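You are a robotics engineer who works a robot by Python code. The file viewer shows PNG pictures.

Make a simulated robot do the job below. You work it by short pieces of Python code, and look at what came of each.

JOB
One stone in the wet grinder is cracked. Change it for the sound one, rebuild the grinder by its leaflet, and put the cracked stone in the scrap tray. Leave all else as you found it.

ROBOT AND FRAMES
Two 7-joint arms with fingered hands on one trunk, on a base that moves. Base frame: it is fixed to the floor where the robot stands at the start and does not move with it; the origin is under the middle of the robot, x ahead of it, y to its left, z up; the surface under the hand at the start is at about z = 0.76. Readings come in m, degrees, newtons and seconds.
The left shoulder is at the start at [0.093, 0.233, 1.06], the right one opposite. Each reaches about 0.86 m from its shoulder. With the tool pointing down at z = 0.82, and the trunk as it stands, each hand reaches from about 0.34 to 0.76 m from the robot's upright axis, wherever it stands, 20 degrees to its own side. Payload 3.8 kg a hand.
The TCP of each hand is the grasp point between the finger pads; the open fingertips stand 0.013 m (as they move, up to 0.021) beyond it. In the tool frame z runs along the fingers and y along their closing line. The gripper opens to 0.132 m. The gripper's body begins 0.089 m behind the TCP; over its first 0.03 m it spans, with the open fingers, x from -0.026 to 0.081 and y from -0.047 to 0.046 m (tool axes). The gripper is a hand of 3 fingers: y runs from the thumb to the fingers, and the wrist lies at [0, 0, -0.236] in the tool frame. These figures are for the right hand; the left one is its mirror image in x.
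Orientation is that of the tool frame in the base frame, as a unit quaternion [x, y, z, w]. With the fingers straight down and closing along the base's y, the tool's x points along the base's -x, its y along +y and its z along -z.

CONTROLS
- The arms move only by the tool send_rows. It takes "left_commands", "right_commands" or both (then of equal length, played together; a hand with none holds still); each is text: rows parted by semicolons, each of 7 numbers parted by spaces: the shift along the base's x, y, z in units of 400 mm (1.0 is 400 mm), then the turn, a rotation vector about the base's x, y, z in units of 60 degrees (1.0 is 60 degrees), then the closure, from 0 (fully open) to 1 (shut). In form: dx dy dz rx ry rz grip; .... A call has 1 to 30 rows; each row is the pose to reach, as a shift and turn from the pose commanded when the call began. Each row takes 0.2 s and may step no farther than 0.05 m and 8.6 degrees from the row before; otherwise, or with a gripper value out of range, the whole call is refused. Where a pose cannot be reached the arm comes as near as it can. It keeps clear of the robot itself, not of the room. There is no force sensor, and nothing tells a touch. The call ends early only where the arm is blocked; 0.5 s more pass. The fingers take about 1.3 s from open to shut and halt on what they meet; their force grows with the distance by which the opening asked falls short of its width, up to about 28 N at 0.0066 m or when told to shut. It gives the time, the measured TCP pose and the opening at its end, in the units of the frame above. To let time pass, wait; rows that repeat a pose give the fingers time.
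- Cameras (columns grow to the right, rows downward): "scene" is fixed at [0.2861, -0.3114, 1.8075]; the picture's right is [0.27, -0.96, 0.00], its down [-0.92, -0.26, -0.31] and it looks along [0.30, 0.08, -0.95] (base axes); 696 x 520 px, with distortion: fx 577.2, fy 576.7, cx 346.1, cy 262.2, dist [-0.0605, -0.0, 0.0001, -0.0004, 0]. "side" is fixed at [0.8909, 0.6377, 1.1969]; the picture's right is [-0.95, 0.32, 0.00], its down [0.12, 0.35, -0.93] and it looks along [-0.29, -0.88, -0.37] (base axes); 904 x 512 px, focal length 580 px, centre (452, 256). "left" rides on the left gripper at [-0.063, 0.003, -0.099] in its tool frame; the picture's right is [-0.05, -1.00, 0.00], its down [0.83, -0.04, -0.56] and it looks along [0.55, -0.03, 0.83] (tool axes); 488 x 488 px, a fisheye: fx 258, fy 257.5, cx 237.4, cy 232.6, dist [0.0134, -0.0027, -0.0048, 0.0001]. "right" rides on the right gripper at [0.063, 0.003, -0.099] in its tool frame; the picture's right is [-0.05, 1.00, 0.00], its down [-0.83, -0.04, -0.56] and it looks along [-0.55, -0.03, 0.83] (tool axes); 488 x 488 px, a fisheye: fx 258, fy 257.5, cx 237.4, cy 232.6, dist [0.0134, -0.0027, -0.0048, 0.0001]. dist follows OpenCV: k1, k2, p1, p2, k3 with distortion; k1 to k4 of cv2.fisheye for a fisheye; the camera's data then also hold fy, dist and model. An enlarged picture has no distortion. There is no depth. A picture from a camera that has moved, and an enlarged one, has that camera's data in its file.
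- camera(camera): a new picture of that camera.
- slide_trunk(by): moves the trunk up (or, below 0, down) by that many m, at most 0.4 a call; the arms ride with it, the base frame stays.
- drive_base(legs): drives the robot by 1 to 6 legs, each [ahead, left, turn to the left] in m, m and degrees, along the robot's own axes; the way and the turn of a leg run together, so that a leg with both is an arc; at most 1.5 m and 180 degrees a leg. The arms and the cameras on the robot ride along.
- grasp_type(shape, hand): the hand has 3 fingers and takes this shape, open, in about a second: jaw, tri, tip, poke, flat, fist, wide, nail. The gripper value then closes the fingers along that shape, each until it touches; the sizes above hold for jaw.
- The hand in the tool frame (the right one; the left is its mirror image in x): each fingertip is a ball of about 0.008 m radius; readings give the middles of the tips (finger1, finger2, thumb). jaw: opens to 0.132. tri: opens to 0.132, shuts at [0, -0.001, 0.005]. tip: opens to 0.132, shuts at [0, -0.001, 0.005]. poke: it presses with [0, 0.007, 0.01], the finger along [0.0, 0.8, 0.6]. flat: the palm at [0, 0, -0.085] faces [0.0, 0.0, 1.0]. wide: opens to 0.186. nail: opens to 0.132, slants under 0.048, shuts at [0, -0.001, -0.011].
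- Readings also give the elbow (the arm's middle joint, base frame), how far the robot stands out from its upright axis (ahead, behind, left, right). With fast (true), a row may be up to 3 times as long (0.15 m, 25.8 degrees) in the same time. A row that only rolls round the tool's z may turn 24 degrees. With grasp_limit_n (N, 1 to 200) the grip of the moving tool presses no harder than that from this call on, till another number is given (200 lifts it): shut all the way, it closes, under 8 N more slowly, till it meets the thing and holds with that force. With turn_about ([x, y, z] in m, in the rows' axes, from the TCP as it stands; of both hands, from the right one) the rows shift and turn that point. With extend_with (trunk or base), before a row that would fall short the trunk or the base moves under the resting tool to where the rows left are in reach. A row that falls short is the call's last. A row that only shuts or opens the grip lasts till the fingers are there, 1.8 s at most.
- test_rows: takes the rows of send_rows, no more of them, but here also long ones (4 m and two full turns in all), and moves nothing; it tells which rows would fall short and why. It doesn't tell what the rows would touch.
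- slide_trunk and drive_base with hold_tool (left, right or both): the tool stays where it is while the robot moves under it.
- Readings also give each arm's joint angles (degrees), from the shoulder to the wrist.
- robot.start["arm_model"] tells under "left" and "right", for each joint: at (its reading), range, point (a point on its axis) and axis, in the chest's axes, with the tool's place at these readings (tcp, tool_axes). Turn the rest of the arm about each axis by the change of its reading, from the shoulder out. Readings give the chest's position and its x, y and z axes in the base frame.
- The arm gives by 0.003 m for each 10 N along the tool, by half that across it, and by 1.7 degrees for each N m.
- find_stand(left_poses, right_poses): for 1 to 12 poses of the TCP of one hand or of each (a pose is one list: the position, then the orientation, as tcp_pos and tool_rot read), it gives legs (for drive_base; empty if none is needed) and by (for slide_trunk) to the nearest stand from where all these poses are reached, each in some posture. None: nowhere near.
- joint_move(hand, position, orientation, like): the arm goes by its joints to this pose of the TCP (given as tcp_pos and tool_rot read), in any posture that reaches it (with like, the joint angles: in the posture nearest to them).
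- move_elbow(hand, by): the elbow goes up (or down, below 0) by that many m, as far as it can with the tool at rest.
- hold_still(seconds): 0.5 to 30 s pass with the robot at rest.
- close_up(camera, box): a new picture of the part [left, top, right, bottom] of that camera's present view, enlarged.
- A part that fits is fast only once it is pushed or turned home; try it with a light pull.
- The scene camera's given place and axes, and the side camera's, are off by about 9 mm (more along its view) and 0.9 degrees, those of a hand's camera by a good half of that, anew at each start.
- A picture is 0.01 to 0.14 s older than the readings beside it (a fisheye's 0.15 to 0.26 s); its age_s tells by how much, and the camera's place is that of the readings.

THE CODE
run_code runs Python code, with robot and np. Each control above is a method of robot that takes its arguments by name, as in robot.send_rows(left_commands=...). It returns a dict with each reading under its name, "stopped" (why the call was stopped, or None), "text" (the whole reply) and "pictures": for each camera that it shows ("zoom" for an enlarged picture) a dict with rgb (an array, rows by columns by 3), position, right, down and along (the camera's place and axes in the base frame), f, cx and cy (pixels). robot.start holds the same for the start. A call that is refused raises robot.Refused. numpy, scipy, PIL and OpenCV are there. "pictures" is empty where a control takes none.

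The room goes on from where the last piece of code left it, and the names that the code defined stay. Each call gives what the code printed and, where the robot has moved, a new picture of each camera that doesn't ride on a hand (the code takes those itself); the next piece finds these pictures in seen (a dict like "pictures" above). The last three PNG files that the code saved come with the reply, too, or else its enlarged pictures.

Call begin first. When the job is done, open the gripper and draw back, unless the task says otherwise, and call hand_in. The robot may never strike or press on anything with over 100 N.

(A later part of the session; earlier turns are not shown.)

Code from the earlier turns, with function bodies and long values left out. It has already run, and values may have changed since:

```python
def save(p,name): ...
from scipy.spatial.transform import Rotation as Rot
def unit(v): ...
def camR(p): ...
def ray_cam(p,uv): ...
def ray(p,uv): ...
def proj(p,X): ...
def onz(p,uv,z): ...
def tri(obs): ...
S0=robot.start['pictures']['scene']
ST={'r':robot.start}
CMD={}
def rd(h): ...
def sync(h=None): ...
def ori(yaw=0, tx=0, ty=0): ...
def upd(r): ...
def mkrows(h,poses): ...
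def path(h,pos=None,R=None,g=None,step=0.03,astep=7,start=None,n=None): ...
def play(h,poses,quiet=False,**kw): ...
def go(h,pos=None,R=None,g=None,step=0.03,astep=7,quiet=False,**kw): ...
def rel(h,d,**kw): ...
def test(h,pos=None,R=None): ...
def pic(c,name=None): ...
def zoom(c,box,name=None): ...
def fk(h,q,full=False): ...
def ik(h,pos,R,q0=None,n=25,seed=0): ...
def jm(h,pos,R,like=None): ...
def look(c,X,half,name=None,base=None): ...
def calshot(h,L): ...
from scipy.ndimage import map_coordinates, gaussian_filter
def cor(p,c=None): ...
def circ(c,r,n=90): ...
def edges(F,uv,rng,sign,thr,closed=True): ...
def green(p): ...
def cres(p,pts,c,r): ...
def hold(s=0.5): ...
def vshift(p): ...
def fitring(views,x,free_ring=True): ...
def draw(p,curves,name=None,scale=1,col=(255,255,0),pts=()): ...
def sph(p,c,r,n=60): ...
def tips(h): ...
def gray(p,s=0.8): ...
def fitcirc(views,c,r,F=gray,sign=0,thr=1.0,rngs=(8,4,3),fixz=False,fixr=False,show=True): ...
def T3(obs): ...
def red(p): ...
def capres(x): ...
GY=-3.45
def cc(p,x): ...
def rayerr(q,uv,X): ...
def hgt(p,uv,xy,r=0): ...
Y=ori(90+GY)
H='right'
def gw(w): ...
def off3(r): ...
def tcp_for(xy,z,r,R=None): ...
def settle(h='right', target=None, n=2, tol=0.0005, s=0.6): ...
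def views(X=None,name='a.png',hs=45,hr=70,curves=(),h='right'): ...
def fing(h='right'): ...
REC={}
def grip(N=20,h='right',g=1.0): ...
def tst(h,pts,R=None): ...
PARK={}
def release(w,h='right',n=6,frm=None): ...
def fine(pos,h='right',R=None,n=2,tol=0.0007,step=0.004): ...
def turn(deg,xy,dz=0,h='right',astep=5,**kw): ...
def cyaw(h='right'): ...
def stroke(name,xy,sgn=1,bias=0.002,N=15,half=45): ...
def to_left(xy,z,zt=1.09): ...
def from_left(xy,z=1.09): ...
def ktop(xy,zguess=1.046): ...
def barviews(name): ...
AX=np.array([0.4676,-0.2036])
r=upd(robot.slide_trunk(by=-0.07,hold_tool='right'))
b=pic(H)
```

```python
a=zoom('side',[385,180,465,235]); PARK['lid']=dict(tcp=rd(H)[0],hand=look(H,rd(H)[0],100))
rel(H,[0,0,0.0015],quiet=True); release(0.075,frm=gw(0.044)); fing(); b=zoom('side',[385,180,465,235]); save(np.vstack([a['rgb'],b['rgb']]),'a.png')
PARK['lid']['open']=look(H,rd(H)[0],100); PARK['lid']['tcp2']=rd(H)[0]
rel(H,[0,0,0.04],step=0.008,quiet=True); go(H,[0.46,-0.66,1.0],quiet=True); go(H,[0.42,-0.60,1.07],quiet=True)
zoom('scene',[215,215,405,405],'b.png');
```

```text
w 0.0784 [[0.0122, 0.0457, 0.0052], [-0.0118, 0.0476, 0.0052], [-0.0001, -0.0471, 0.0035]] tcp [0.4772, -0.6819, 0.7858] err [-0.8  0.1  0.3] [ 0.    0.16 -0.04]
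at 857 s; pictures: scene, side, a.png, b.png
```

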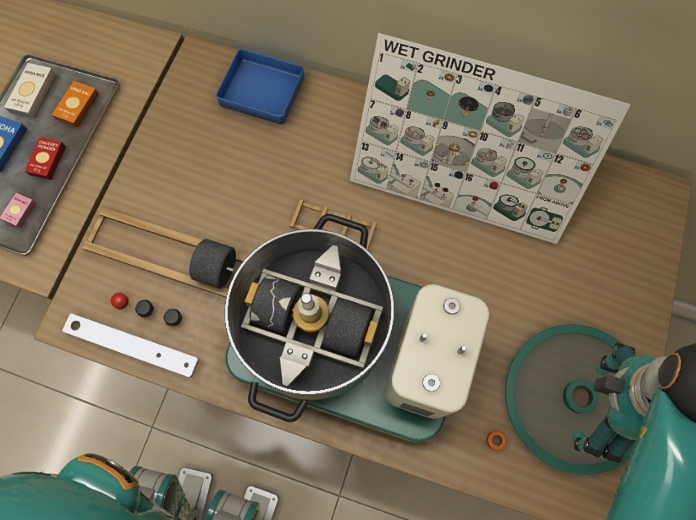

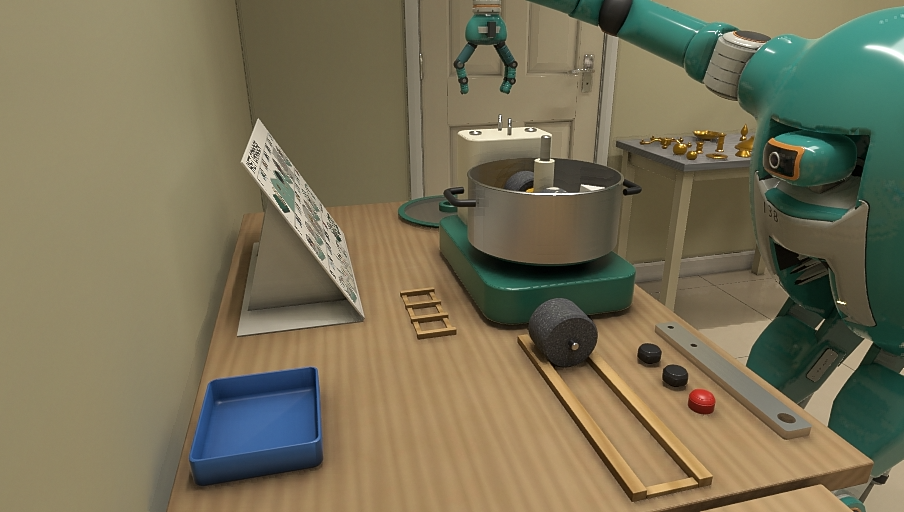

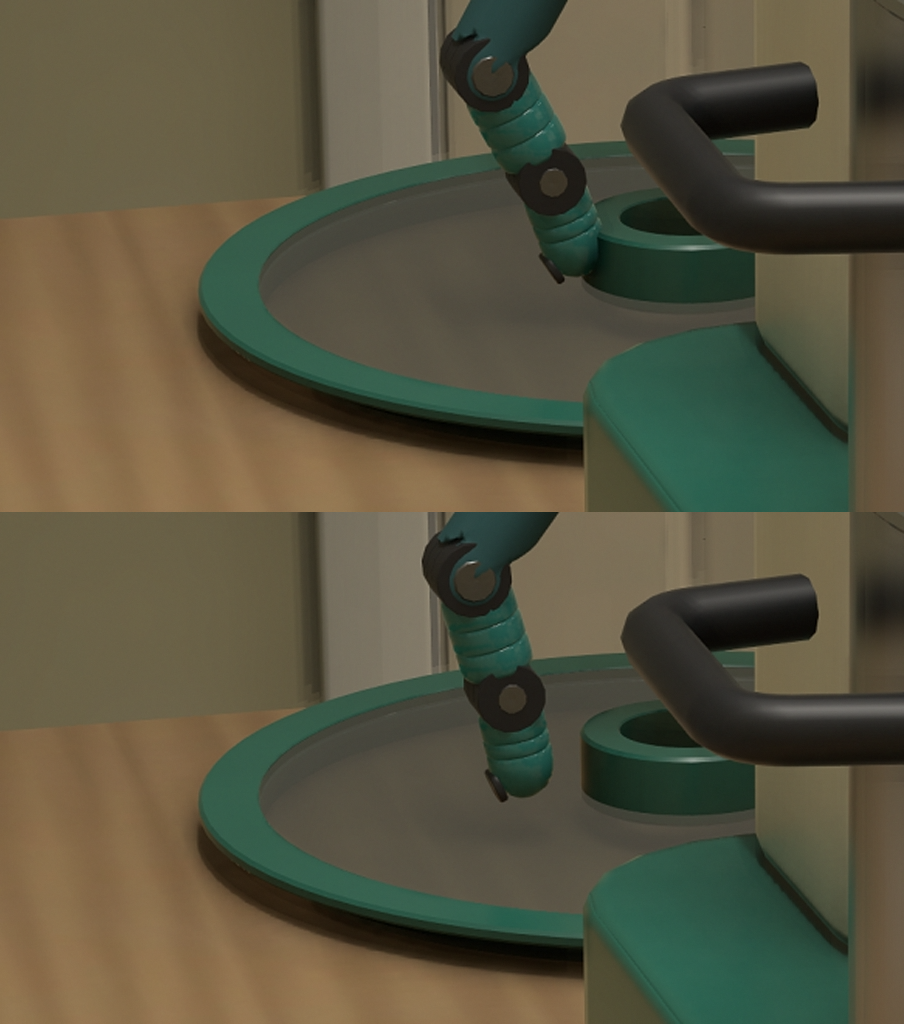

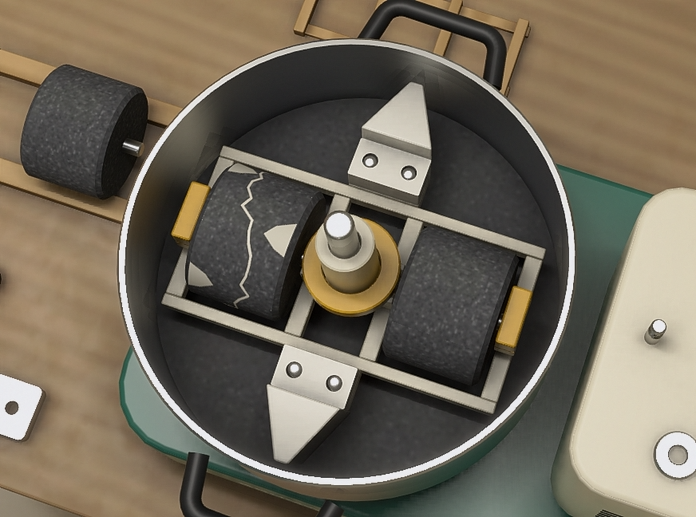

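```python
r=upd(robot.slide_trunk(by=0.06,hold_tool='right')); sync('left'); CMD[H][0]=rd(H)[0].copy(); print(r['stopped'],r['chest position'])
go(H,[0.45,-0.40,1.07],Y,g=0.0,quiet=True)
VD=[]
for pos,R in [([0.468,-0.20,1.06],Y),([0.468,-0.08,1.02],Y),([0.47,-0.10,1.02],ori(0+GY)),([0.47,-0.10,1.02],ori(180+GY)),([0.47,-0.14,1.06],ori(230+GY))]:
    if len(VD)==2: go(H,[0.468,-0.08,1.06],quiet=True); go(H,[0.47,-0.10,1.06],R,quiet=True); pos=[0.47,-0.10,1.05]
    if len(VD)==3: pos=[0.47,-0.10,1.05]
    if len(VD)==3: go(H,pos,Y,quiet=True)
    go(H,pos,R,quiet=True); hold(0.8); b=pic(H); VD.append((b,look(H,[0.472,-0.135,0.92],105,base=b)))
save(np.vstack([np.hstack([v[0]['rgb'] for v in VD[:4]]),np.hstack([v[1]['rgb'] for v in VD[:4]])]),'a.png')
save(np.hstack([VD[4][0]['rgb'],VD[4][1]['rgb']]),'b.png')
```

```text
None [-0.0077, 0.0001, 1.1748]
at 880 s; pictures: scene, side, a.png, b.png
```

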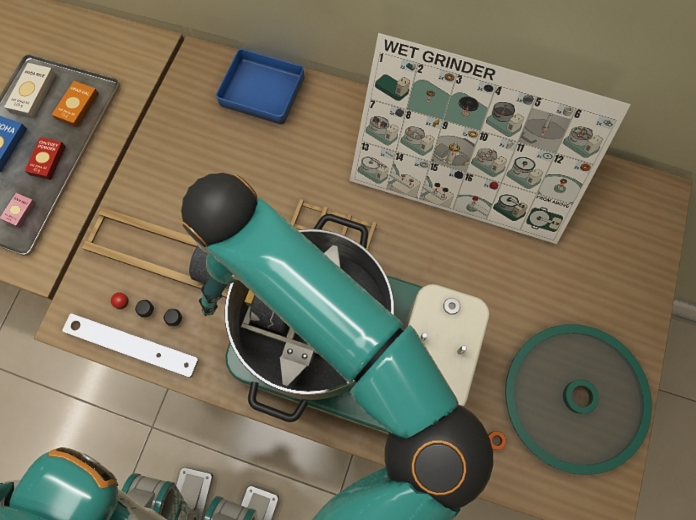

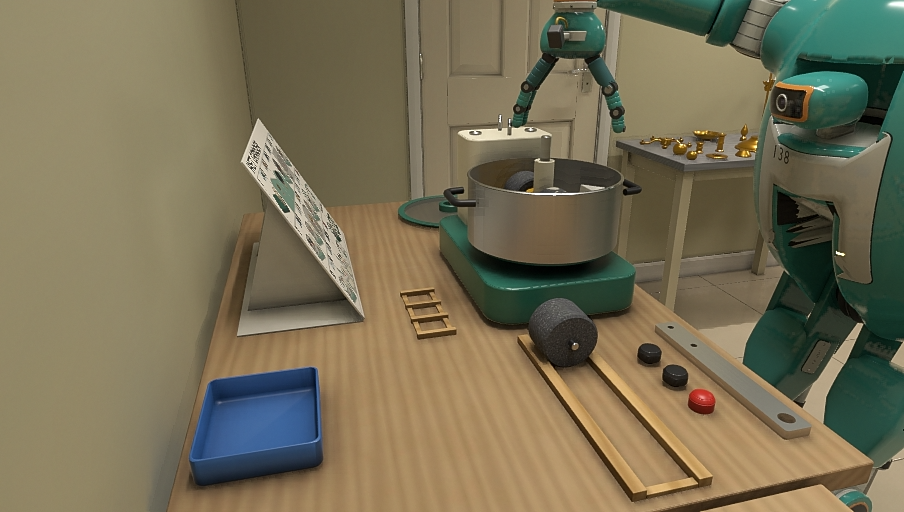

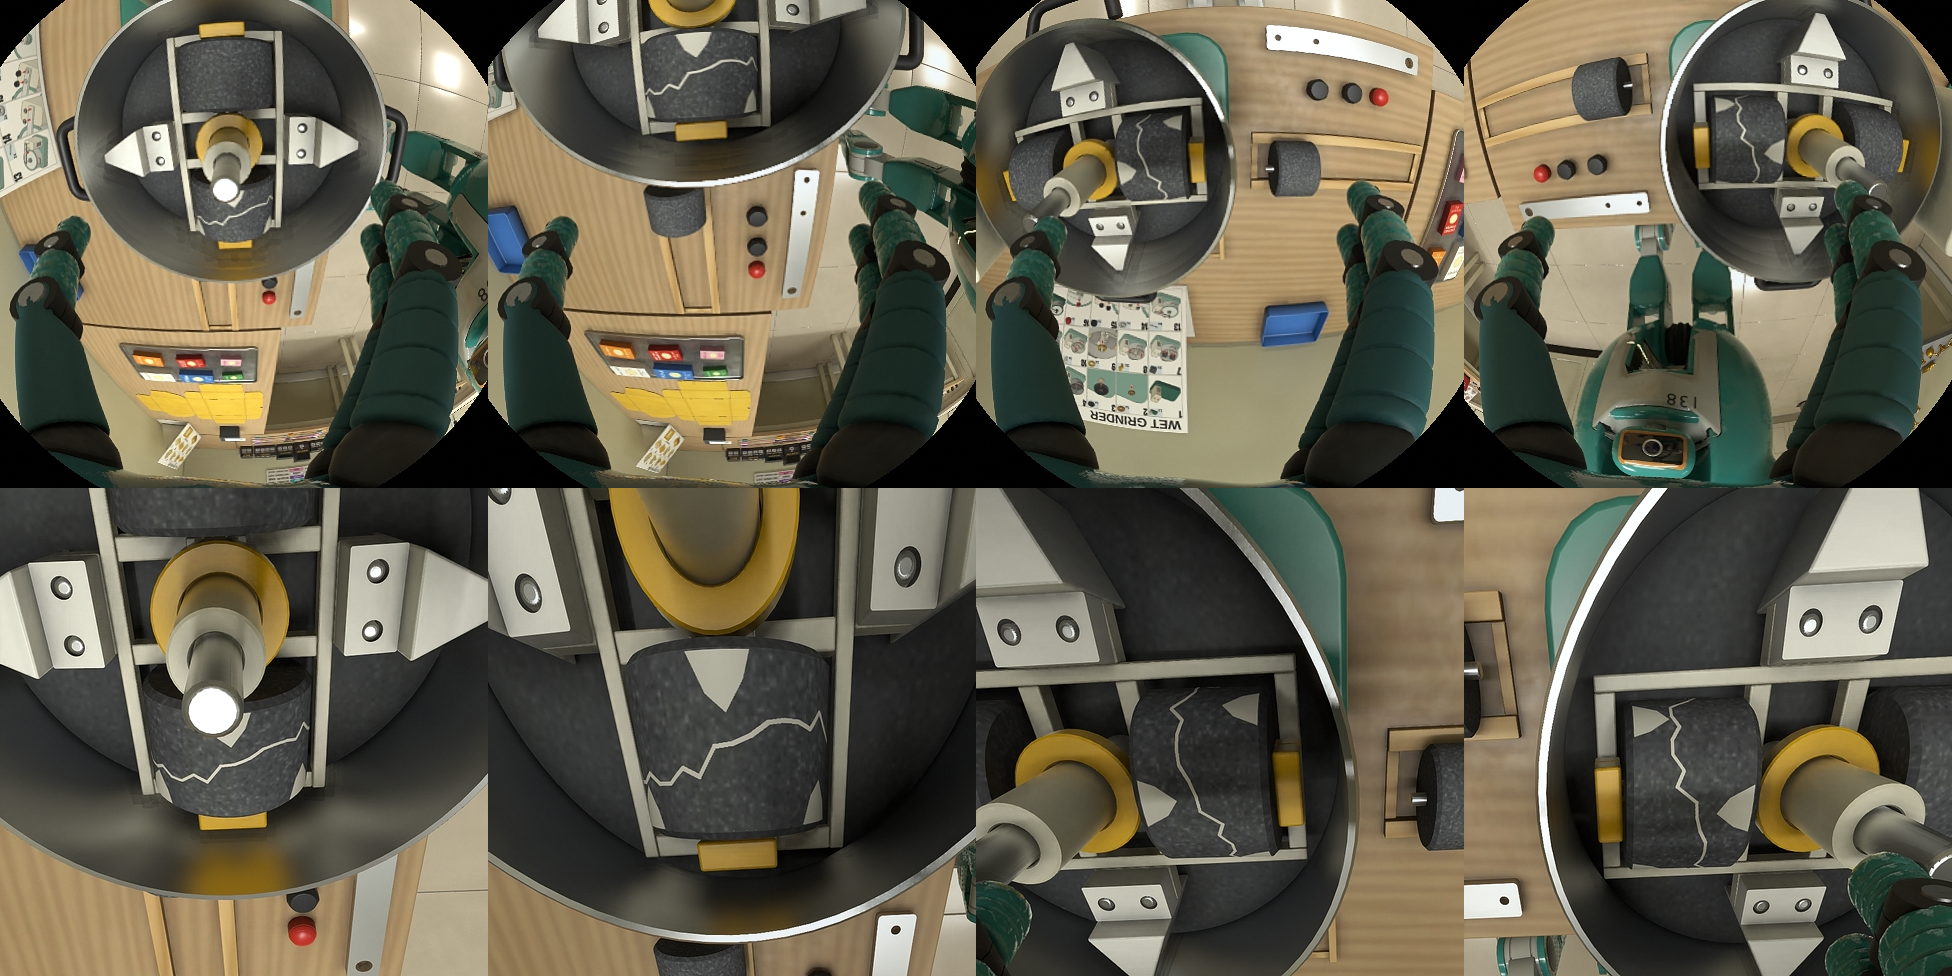

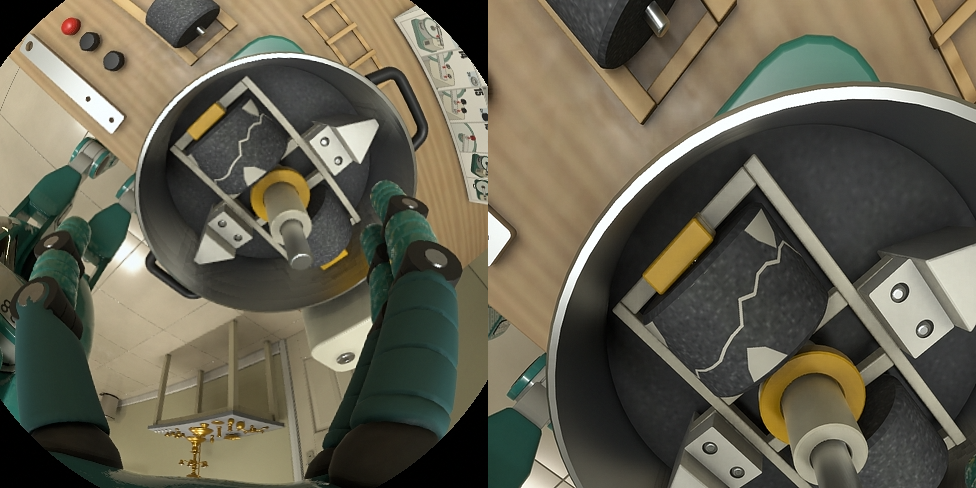

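```python
CL=np.array([0.475,-0.10,0.925]); RG=np.array([*AX,0.925]); VE=[]
def shot2(pos,R):
    go(H,pos,R,quiet=True); hold(0.8); b=pic(H); VE.append((b,look(H,CL,42,base=b),look(H,RG,60,base=b)))
shot2([0.47,-0.07,1.06],ori(266))
shot2([0.52,-0.10,1.05],ori(176))
go(H,[0.47,-0.10,1.06],Y,quiet=True)
shot2([0.47,-0.05,1.03],Y)
go(H,[0.47,-0.09,1.06],Y,quiet=True)
shot2([0.42,-0.095,1.05],ori(GY))
save(np.vstack([np.hstack([v[1]['rgb'] for v in VE]),np.hstack([v[2]['rgb'] for v in VE])]),'a.png')
go(H,[0.47,-0.10,1.07],Y,quiet=True)
zoom('scene',[425,115,485,170],'b.png');
```

```text
at 899 s; pictures: scene, side, a.png, b.png
```

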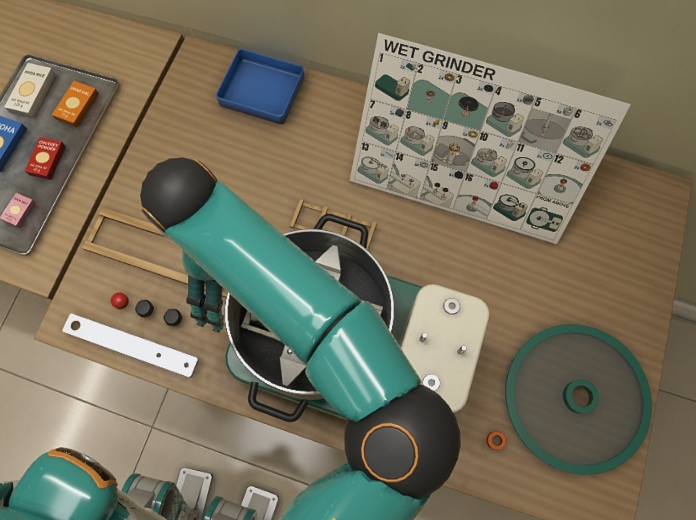

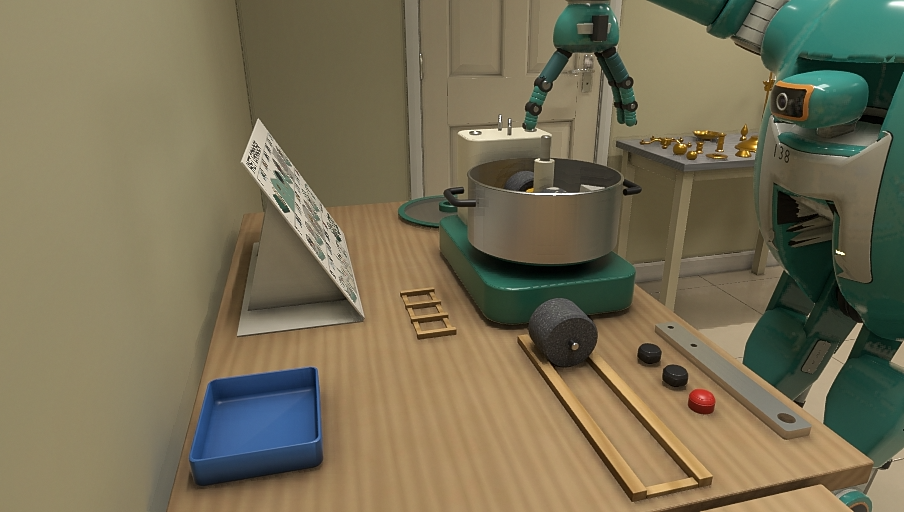

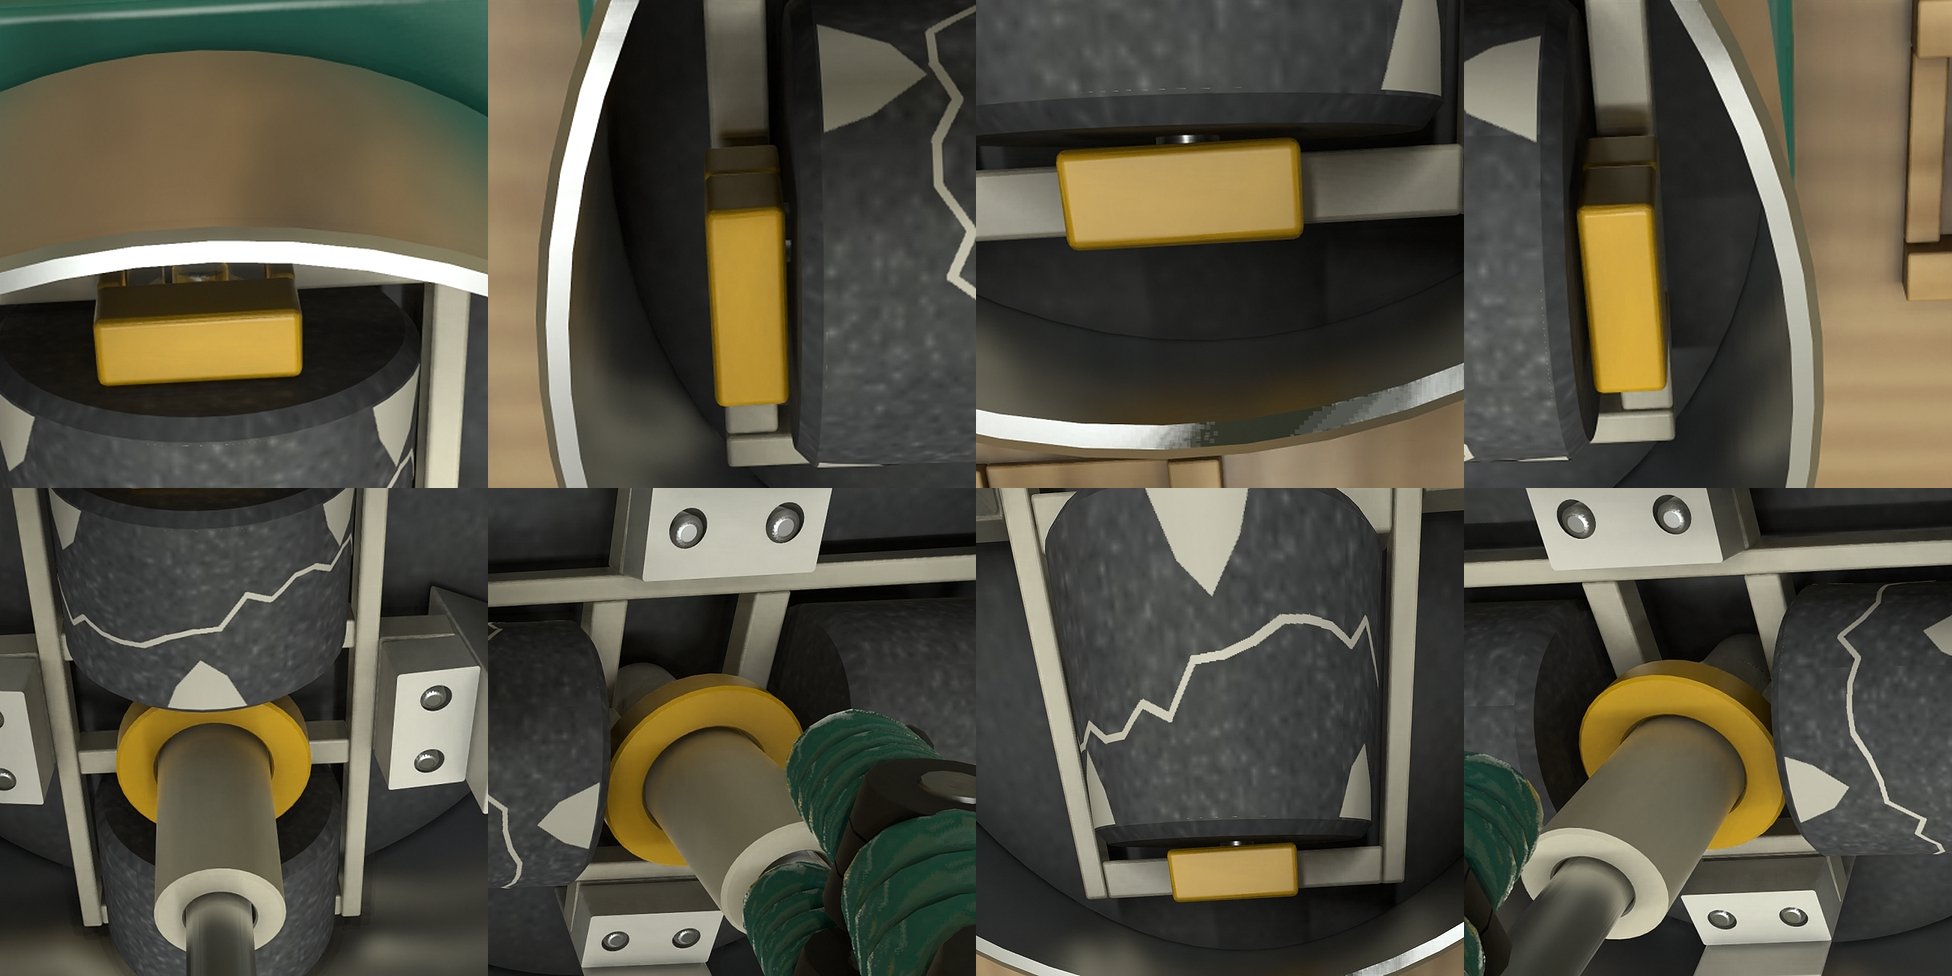

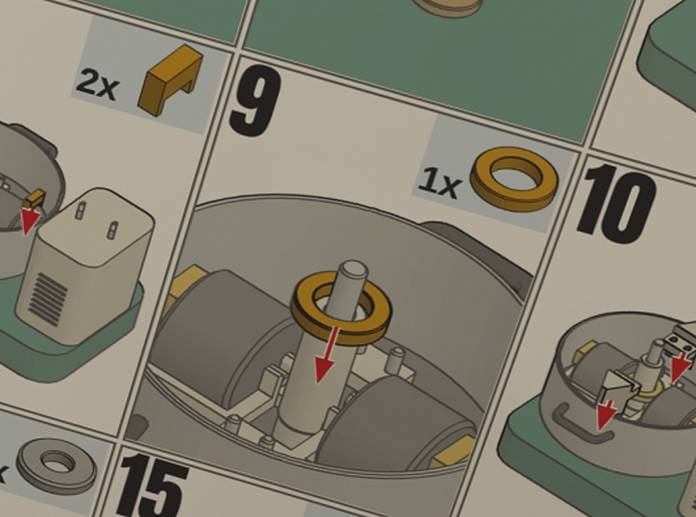

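```python
E=[v[1] for v in VE]; G=[v[2] for v in VE]
cc_={'+x+y':[(E[0],(301,311)),(E[1],(220,210)),(E[2],(95,249)),(E[3],(203,389))],
'-x+y':[(E[0],(95,318)),(E[1],(229,405)),(E[2],(327,237)),(E[3],(189,204))],
'+x-y':[(E[0],(301,375)),(E[1],(295,207)),(E[2],(81,151)),(E[3],(132,392))],
'-x-y':[(E[0],(100,384)),(E[1],(301,403)),(E[2],(324,140)),(E[3],(114,206))]}
CC={k:T3(v) for k,v in cc_.items()}
for k,v in CC.items(): print(k,v[0],v[1]*1000)
CLT=np.mean([v[0] for v in CC.values()],0); print('clip top',CLT)
# clip leg bottom, on the -x end face
q=cor(E[3]); 
def onplane(q,uv,P,n): d=ray(q,uv); return q['position']+d*((P-q['position'])@n)/(d@n)
UX=Rot.from_euler('z',GY,degrees=True).apply([1,0,0]); UY=np.cross([0,0,1],UX)
for uv in [(155,166),(156,138)]: print('clip end',onplane(q,uv,CC['-x+y'][0],UX))
for uv in [(254,173),(254,147)]: print('clip end',onplane(cor(E[1]),uv,CC['+x+y'][0],UX))
# frame corners (+y end)
print('frame +x+y',T3([(G[2],(112,409)),(VD[1][1],(159,368)),(VD[4][1],(266,156)),(VD[3][1],(131,189))]))
print('frame -x+y',T3([(G[2],(427,393)),(VD[1][1],(357,358)),(VD[4][1],(124,311)),(VD[2][1],(319,166))]))
print('wiper plate +x',T3([(G[1],(156,93)),(G[0],(392,322)),(VD[0][1],(52,182))]),T3([(G[1],(156,93)),(G[0],(396,185))]))
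print('wiper pins',T3([(G[1],(198,42)),(G[0],(435,210)),(VD[0][1],(74,158))]),T3([(G[3],(209,31)),(VD[0][1],(372,143))]))
def yel(p): a=p['rgb'].astype(float); return gaussian_filter(a[...,0]-a[...,2],0.8)
print('ring',T3([(G[0],(214,275)),(VD[0][1],(220,125)),(G[3],(220,272))]))
print('stone mark',T3([(G[0],(202,173)),(G[1],(50,337)),(G[2],(238,107)),(G[3],(384,299))]))
```

```text
+x+y [ 0.49   -0.1032  0.9415] [0.2175 1.5369 0.2501 1.5859]
-x+y [ 0.4566 -0.1011  0.9412] [0.324  1.4712 0.1279 1.2498]
+x-y [ 0.4893 -0.1146  0.9415] [0.0945 1.2042 0.1726 1.319 ]
-x-y [ 0.4558 -0.1125  0.9413] [0.2736 1.5459 0.1756 1.3701]
clip top [ 0.4729 -0.1078  0.9414]
clip end [ 0.4564 -0.1055  0.927 ]
clip end [ 0.4563 -0.1058  0.916 ]
clip end [ 0.4896 -0.1101  0.9275]
clip end [ 0.4896 -0.1104  0.9164]
frame +x+y (array([ 0.5237, -0.1065,  0.9058]), array([0.0002, 0.0007, 0.001 , 0.0002]))
frame -x+y (array([ 0.422 , -0.0998,  0.9044]), array([0.0003, 0.0014, 0.0013, 0.0016]))
wiper plate +x (array([ 0.5241, -0.1915,  0.9605]), array([0.0159, 0.0143, 0.0095])) (array([ 0.5213, -0.1873,  0.9247]), array([0.0007, 0.0007]))
wiper pins (array([ 0.5324, -0.1966,  0.9255]), array([0.0003, 0.0004, 0.0003])) (array([ 0.4034, -0.1884,  0.925 ]), array([0.0012, 0.0012]))
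ring (array([ 0.4671, -0.2054,  0.9337]), array([0.0009, 0.0006, 0.0008]))
stone mark (array([ 0.4685, -0.1546,  0.9544]), array([0.0004, 0.0011, 0.0005, 0.0011]))
at 899 s; pictures: none, as the robot has not moved
```

```python
ims=[]
for p in [G[3],G[1],G[0],VD[0][1]]:
    q=cor(p); u,v=proj(q,[*AX,0.93]); im=draw(p,[circ([*AX,0.933],0.027,120)],scale=3)
    u,v=int(u*3),int(v*3); u=np.clip(u,360,1464-360); v=np.clip(v,360,1464-360); ims.append(im[v-360:v+360,u-360:u+360]); print(u-360,v-360)
save(np.vstack([np.hstack(ims[:2]),np.hstack(ims[2:])]),'a.png')
zs=zoom('side',[500,130,600,200]); draw(zs,[circ([*AX,1.028],0.0065,80),circ([*AX,0.933],0.027,200)],'b.png')
```

```text
327 442
233 487
277 418
294 23
at 899 s; pictures: a.png, b.png
```

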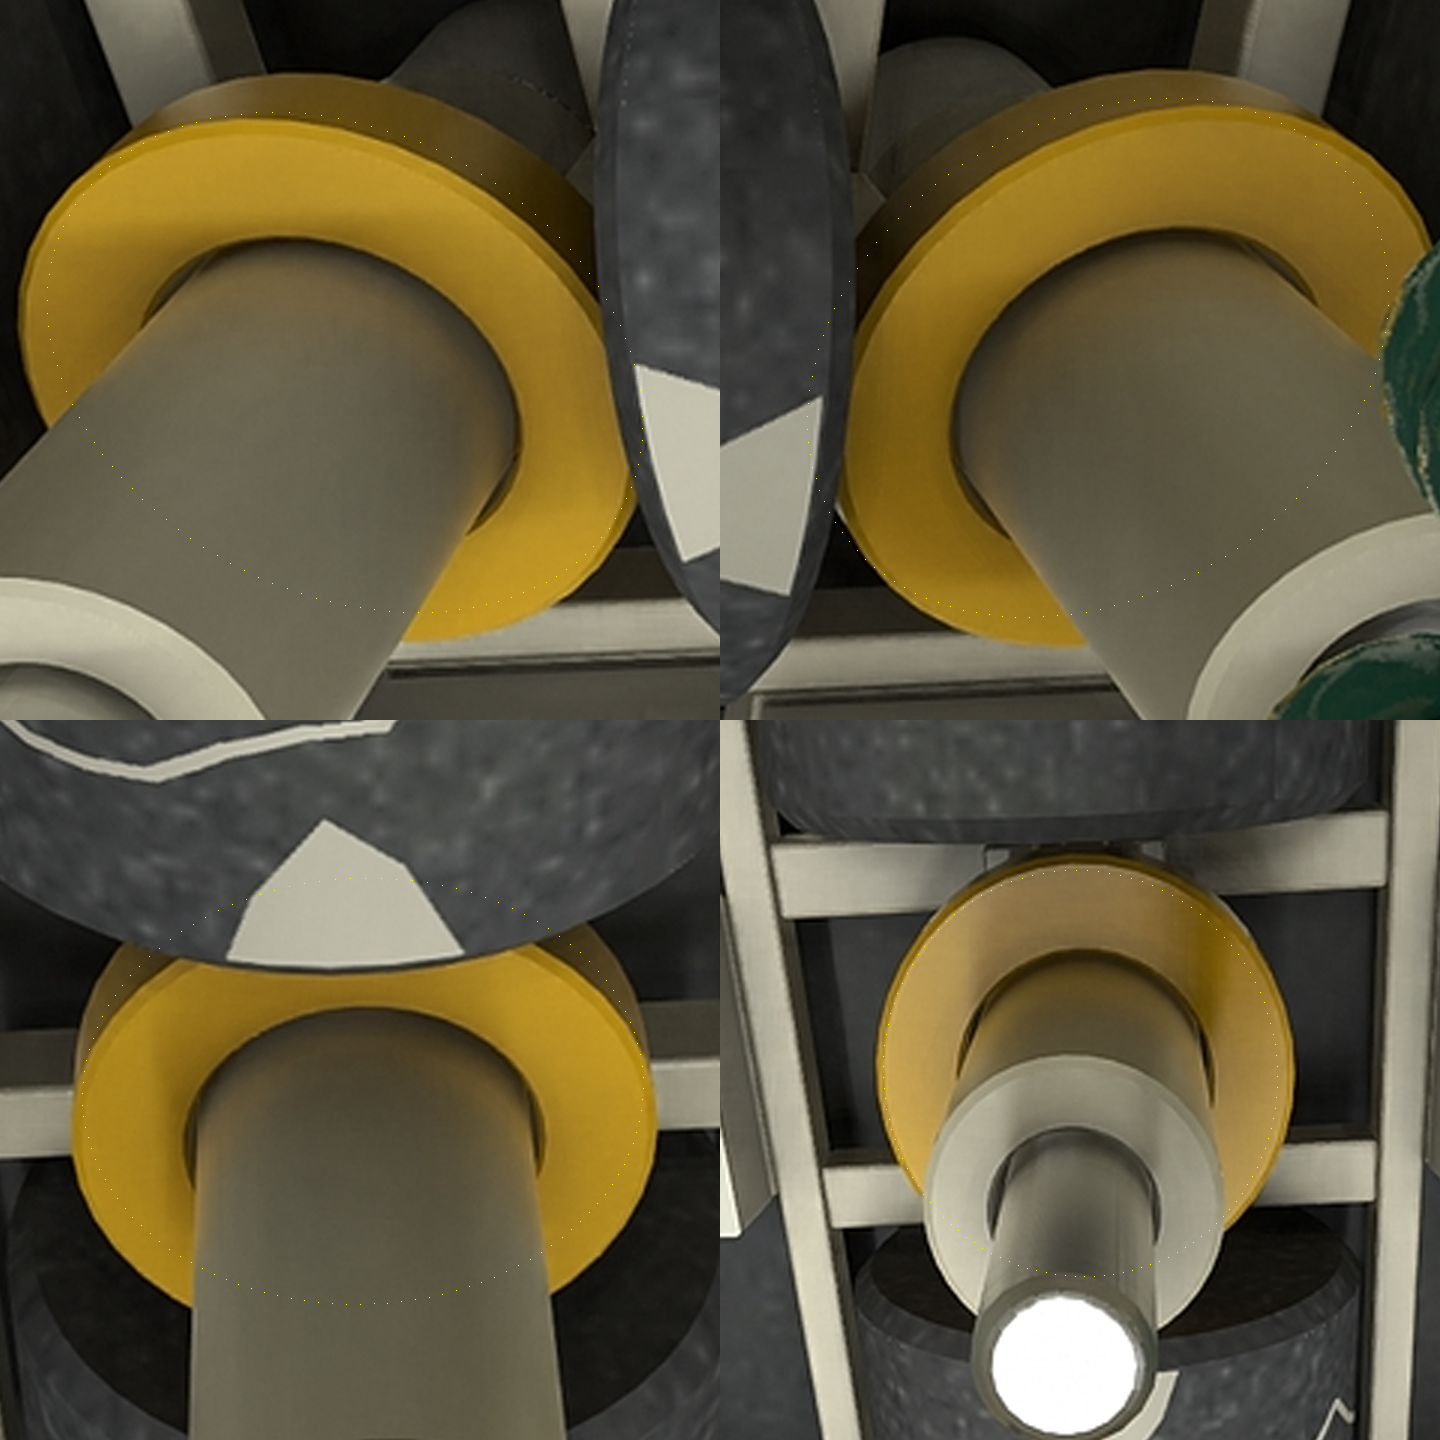

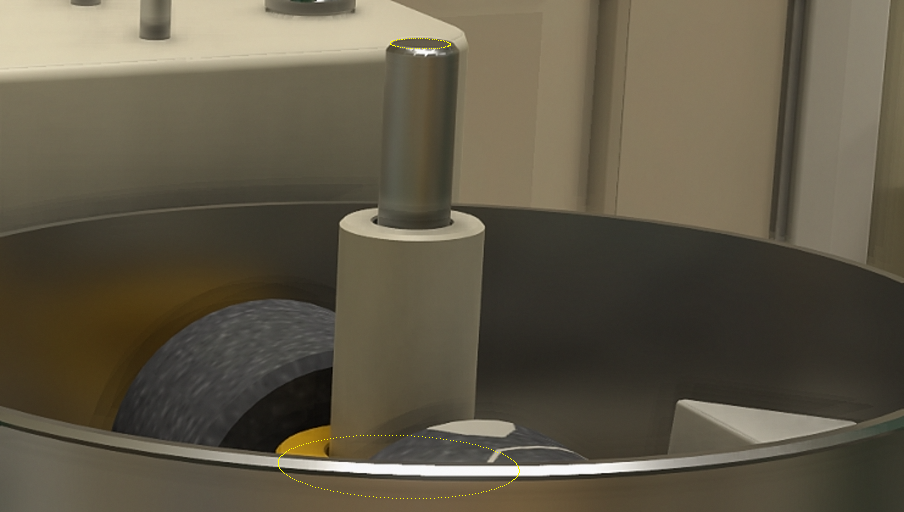

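```python
print('blade',T3([(zs,(680,402)),(VD[0][1],(411,55))]))
RGF=fitcirc([G[3],G[1],G[0],VD[0][1]],[0.4673,-0.2045,0.9355],0.0275,F=yel,sign=-1,thr=3,rngs=(5,3))
RXY=np.array([0.4674,-0.2042])
Prg=tcp_for(RXY,0.9392,0.0278)+[0.0005,0,0]
go(H,[*Prg[:2],1.07],Y,g=gw(0.068),quiet=True); print(fine([*Prg[:2],0.975],step=0.01)*1000); fing(); views([*RXY,0.975],name='a.png',hs=70,hr=110)
print(fine([*Prg[:2],0.945],step=0.004)*1000); fing(); views([*RXY,0.98],name='b.png',hs=70,hr=130);
```

```text
blade (array([ 0.3886, -0.2224,  0.9356]), array([0.0029, 0.0029]))
circ [ 0.4672 -0.205   0.9365  0.0278] med px 0.62 [20, 29, 34, 44]
[-0.5346 -0.4678  0.4   ]
w 0.0681 [[0.0123, 0.0413, 0.0057], [-0.0128, 0.0422, 0.0052], [0.0002, -0.0438, 0.0046]] tcp [0.4679, -0.2047, 0.9754] err [-2.6 -0.9  1.2] [-0.08  0.08  0.13]
[ 0.2654 -0.6678  0.1   ]
w 0.0681 [[0.0123, 0.0413, 0.0057], [-0.0128, 0.0422, 0.0052], [0.0002, -0.0438, 0.0046]] tcp [0.4687, -0.2049, 0.9451] err [-1.5 -1.   2. ] [-0.08  0.08  0.13]
at 909 s; pictures: scene, side, a.png, b.png
```

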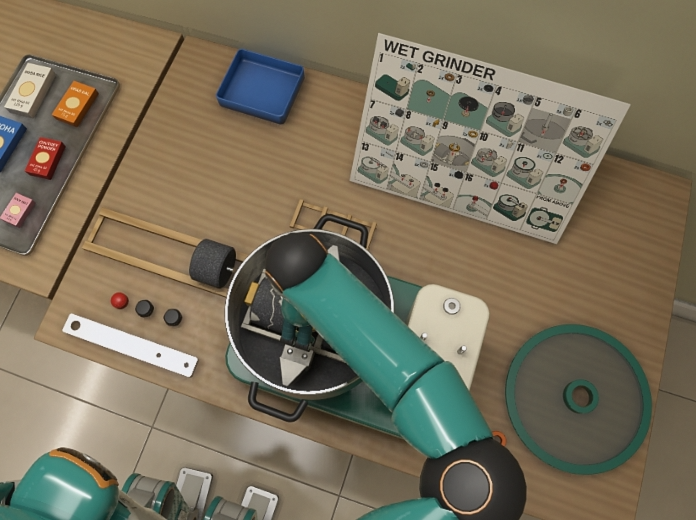

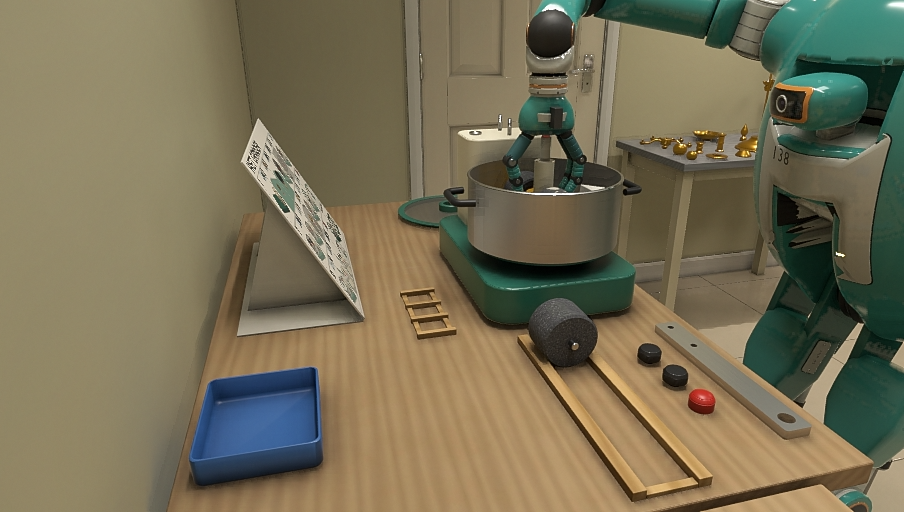

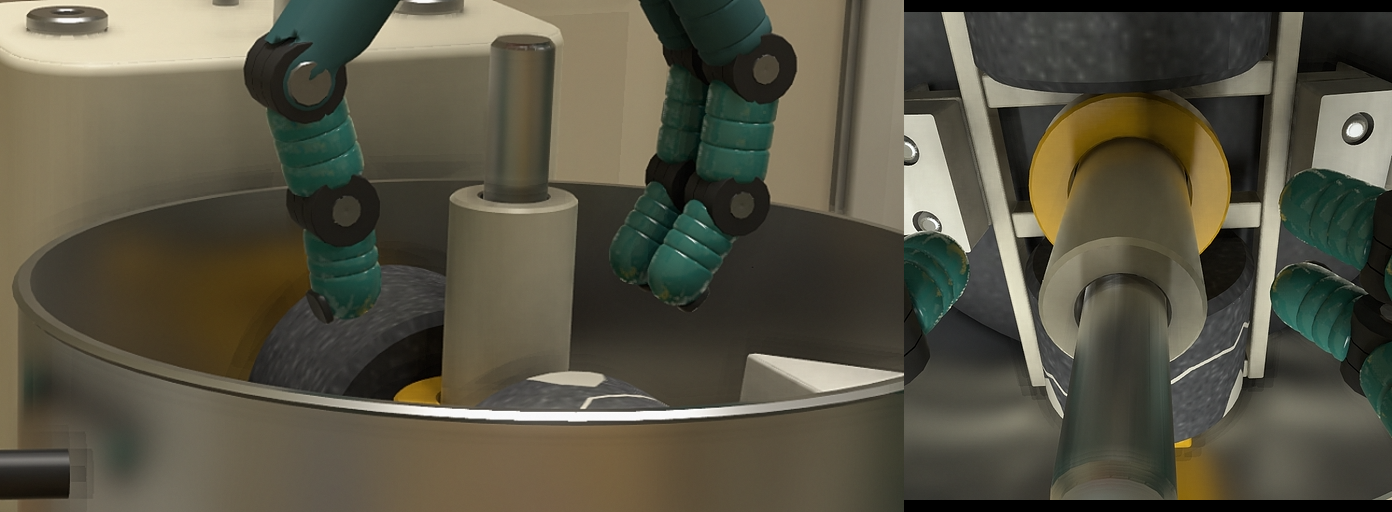

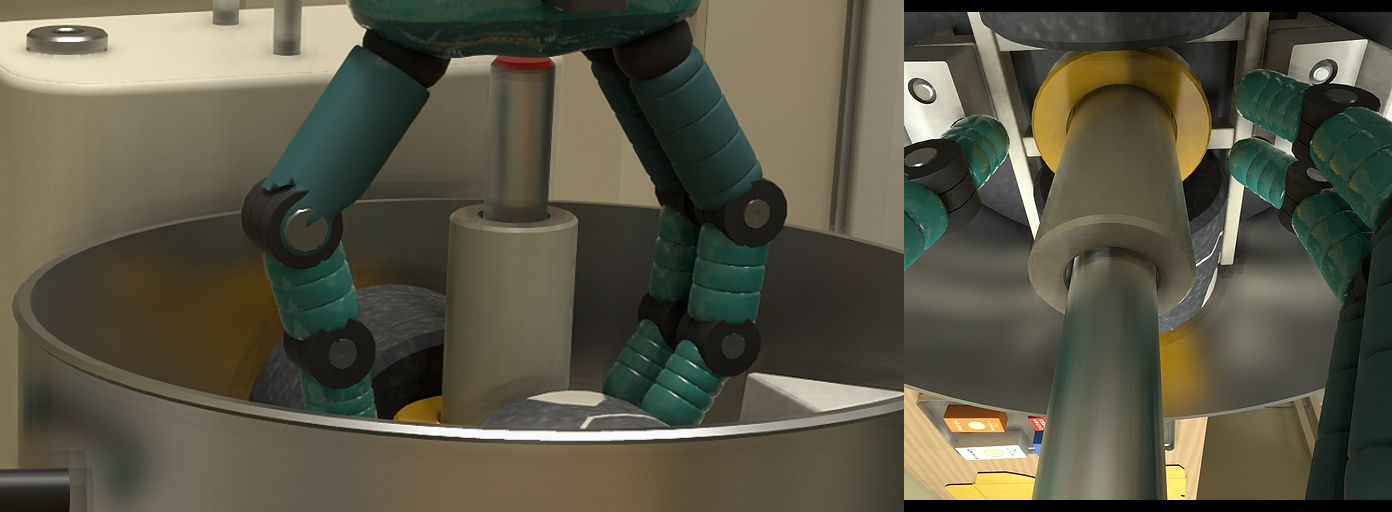

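```python
CMD[H][0]=CMD[H][0]+np.array([-0.0015,-0.0007,0.0016])
for i in range(4):
    rel(H,[0,0,-0.0015],step=0.00075,quiet=True); hold(0.6); e=rd(H)[0]-CMD[H][0]; print(rd(H)[0],(e*1000).round(1))
    if e[2]>0.0018 or rd(H)[0][2]<0.9392: break
grip(10); a0,b0=views([*RXY,0.98],name='a.png',hs=70,hr=130); REC['ring']=dict(tcp=rd(H),cmd=CMD[H][0].copy(),side=a0,hand=look(H,rd(H)[0],100,'b.png'))
```

```text
[ 0.4683 -0.2059  0.9435] [-0.4 -1.3  0.3]
[ 0.4703 -0.2051  0.9421] [ 1.6 -0.5  0.4]
[ 0.4687 -0.2055  0.9409] [-0.  -0.9  0.7]
[ 0.4684 -0.2043  0.9388] [-0.3  0.3  0.1]
w 0.0483 [[0.0116, 0.0317, 0.0061], [-0.0124, 0.0323, 0.0051], [-0.0005, -0.0339, 0.0042]] tcp [0.4684, -0.2044, 0.9388] err [-0.3  0.2  0.1] [-0.08  0.08  0.13]
at 917 s; pictures: scene, side, a.png, b.png
```

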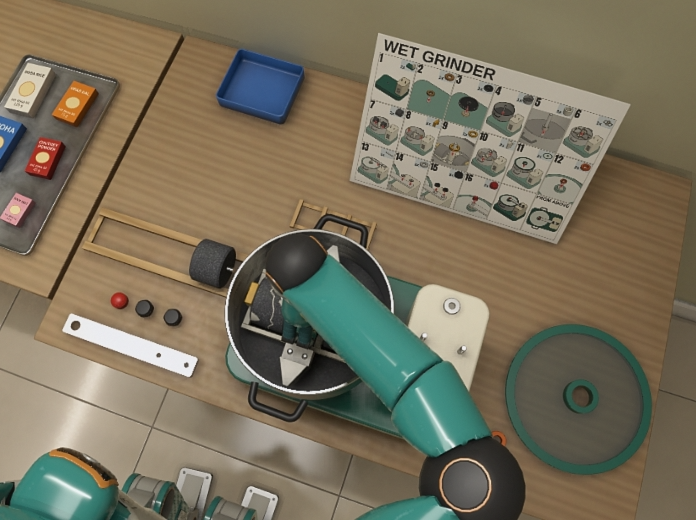

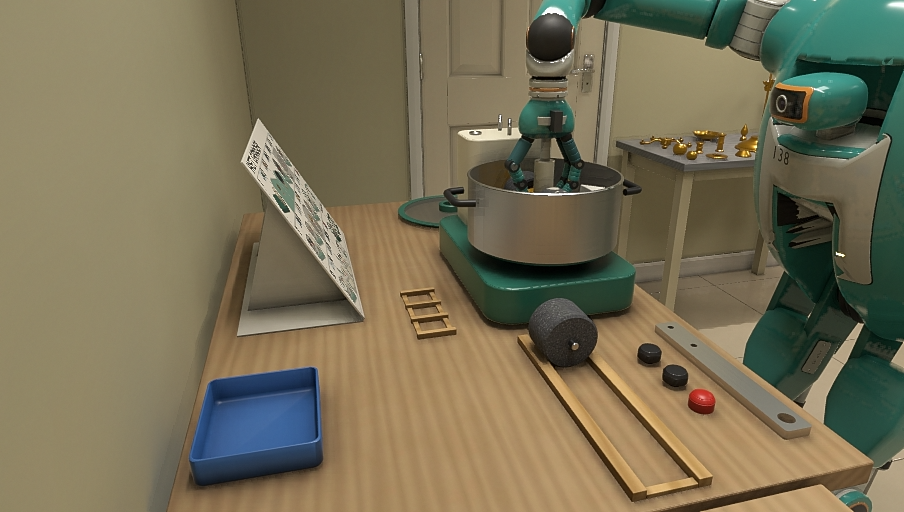

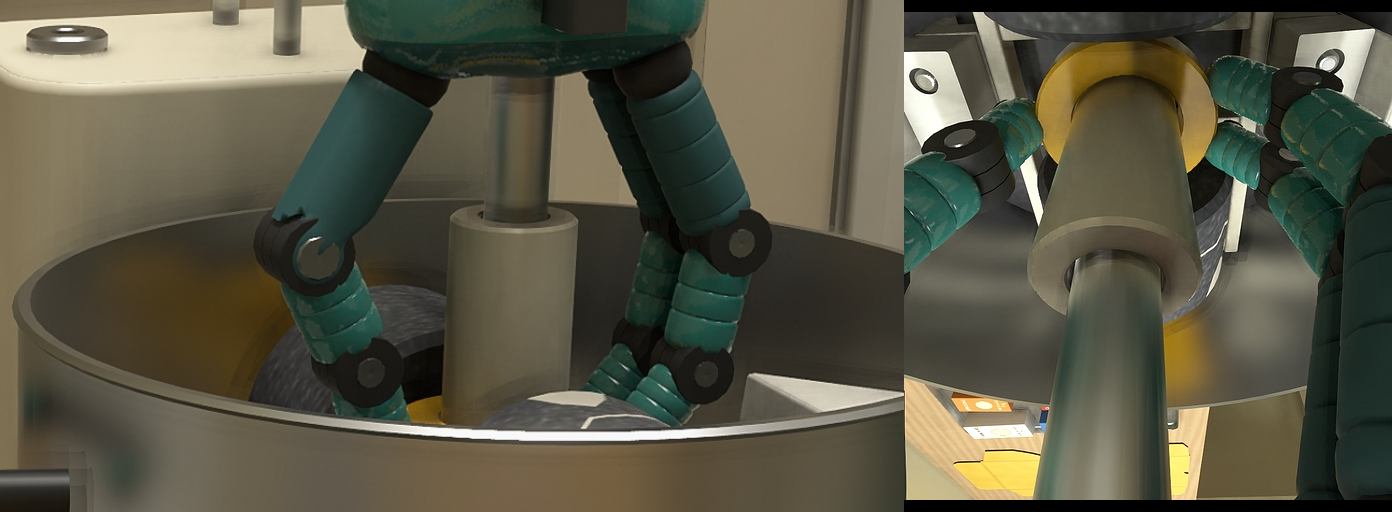

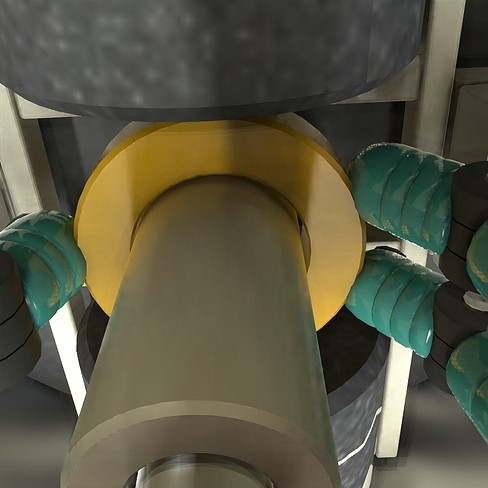

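```python
rel(H,[0,0,0.010],step=0.001); hold(0.6); fing(); views([*RXY,0.97],name='a.png',hs=70,hr=130)
if ST['r']['right_gripper_width']>0.043:
    rel(H,[0,0,0.030],step=0.002); hold(0.6); fing(); views(name='b.png',hs=70,hr=100);
```

```text
right t=918.8 pos [ 0.4692 -0.2055  0.9493] err mm [ 0.5 -0.9  0.6] deg [-0.1  0.1  0.1] w 0.0483
w 0.0483 [[0.0116, 0.0317, 0.0061], [-0.0124, 0.0323, 0.0051], [-0.0005, -0.0339, 0.0042]] tcp [0.4691, -0.2054, 0.9492] err [ 0.4 -0.8  0.5] [-0.24  0.09  0.13]
right t=922.7 pos [ 0.4679 -0.2043  0.978 ] err mm [-0.8  0.3 -0.7] deg [-0.1  0.1  0.1] w 0.0483
w 0.0483 [[0.0116, 0.0317, 0.0061], [-0.0124, 0.0323, 0.0051], [-0.0005, -0.0339, 0.0042]] tcp [0.4678, -0.2044, 0.9779] err [-0.9  0.2 -0.8] [-0.08  0.08  0.13]
at 923 s; pictures: scene, side, a.png, b.png
```

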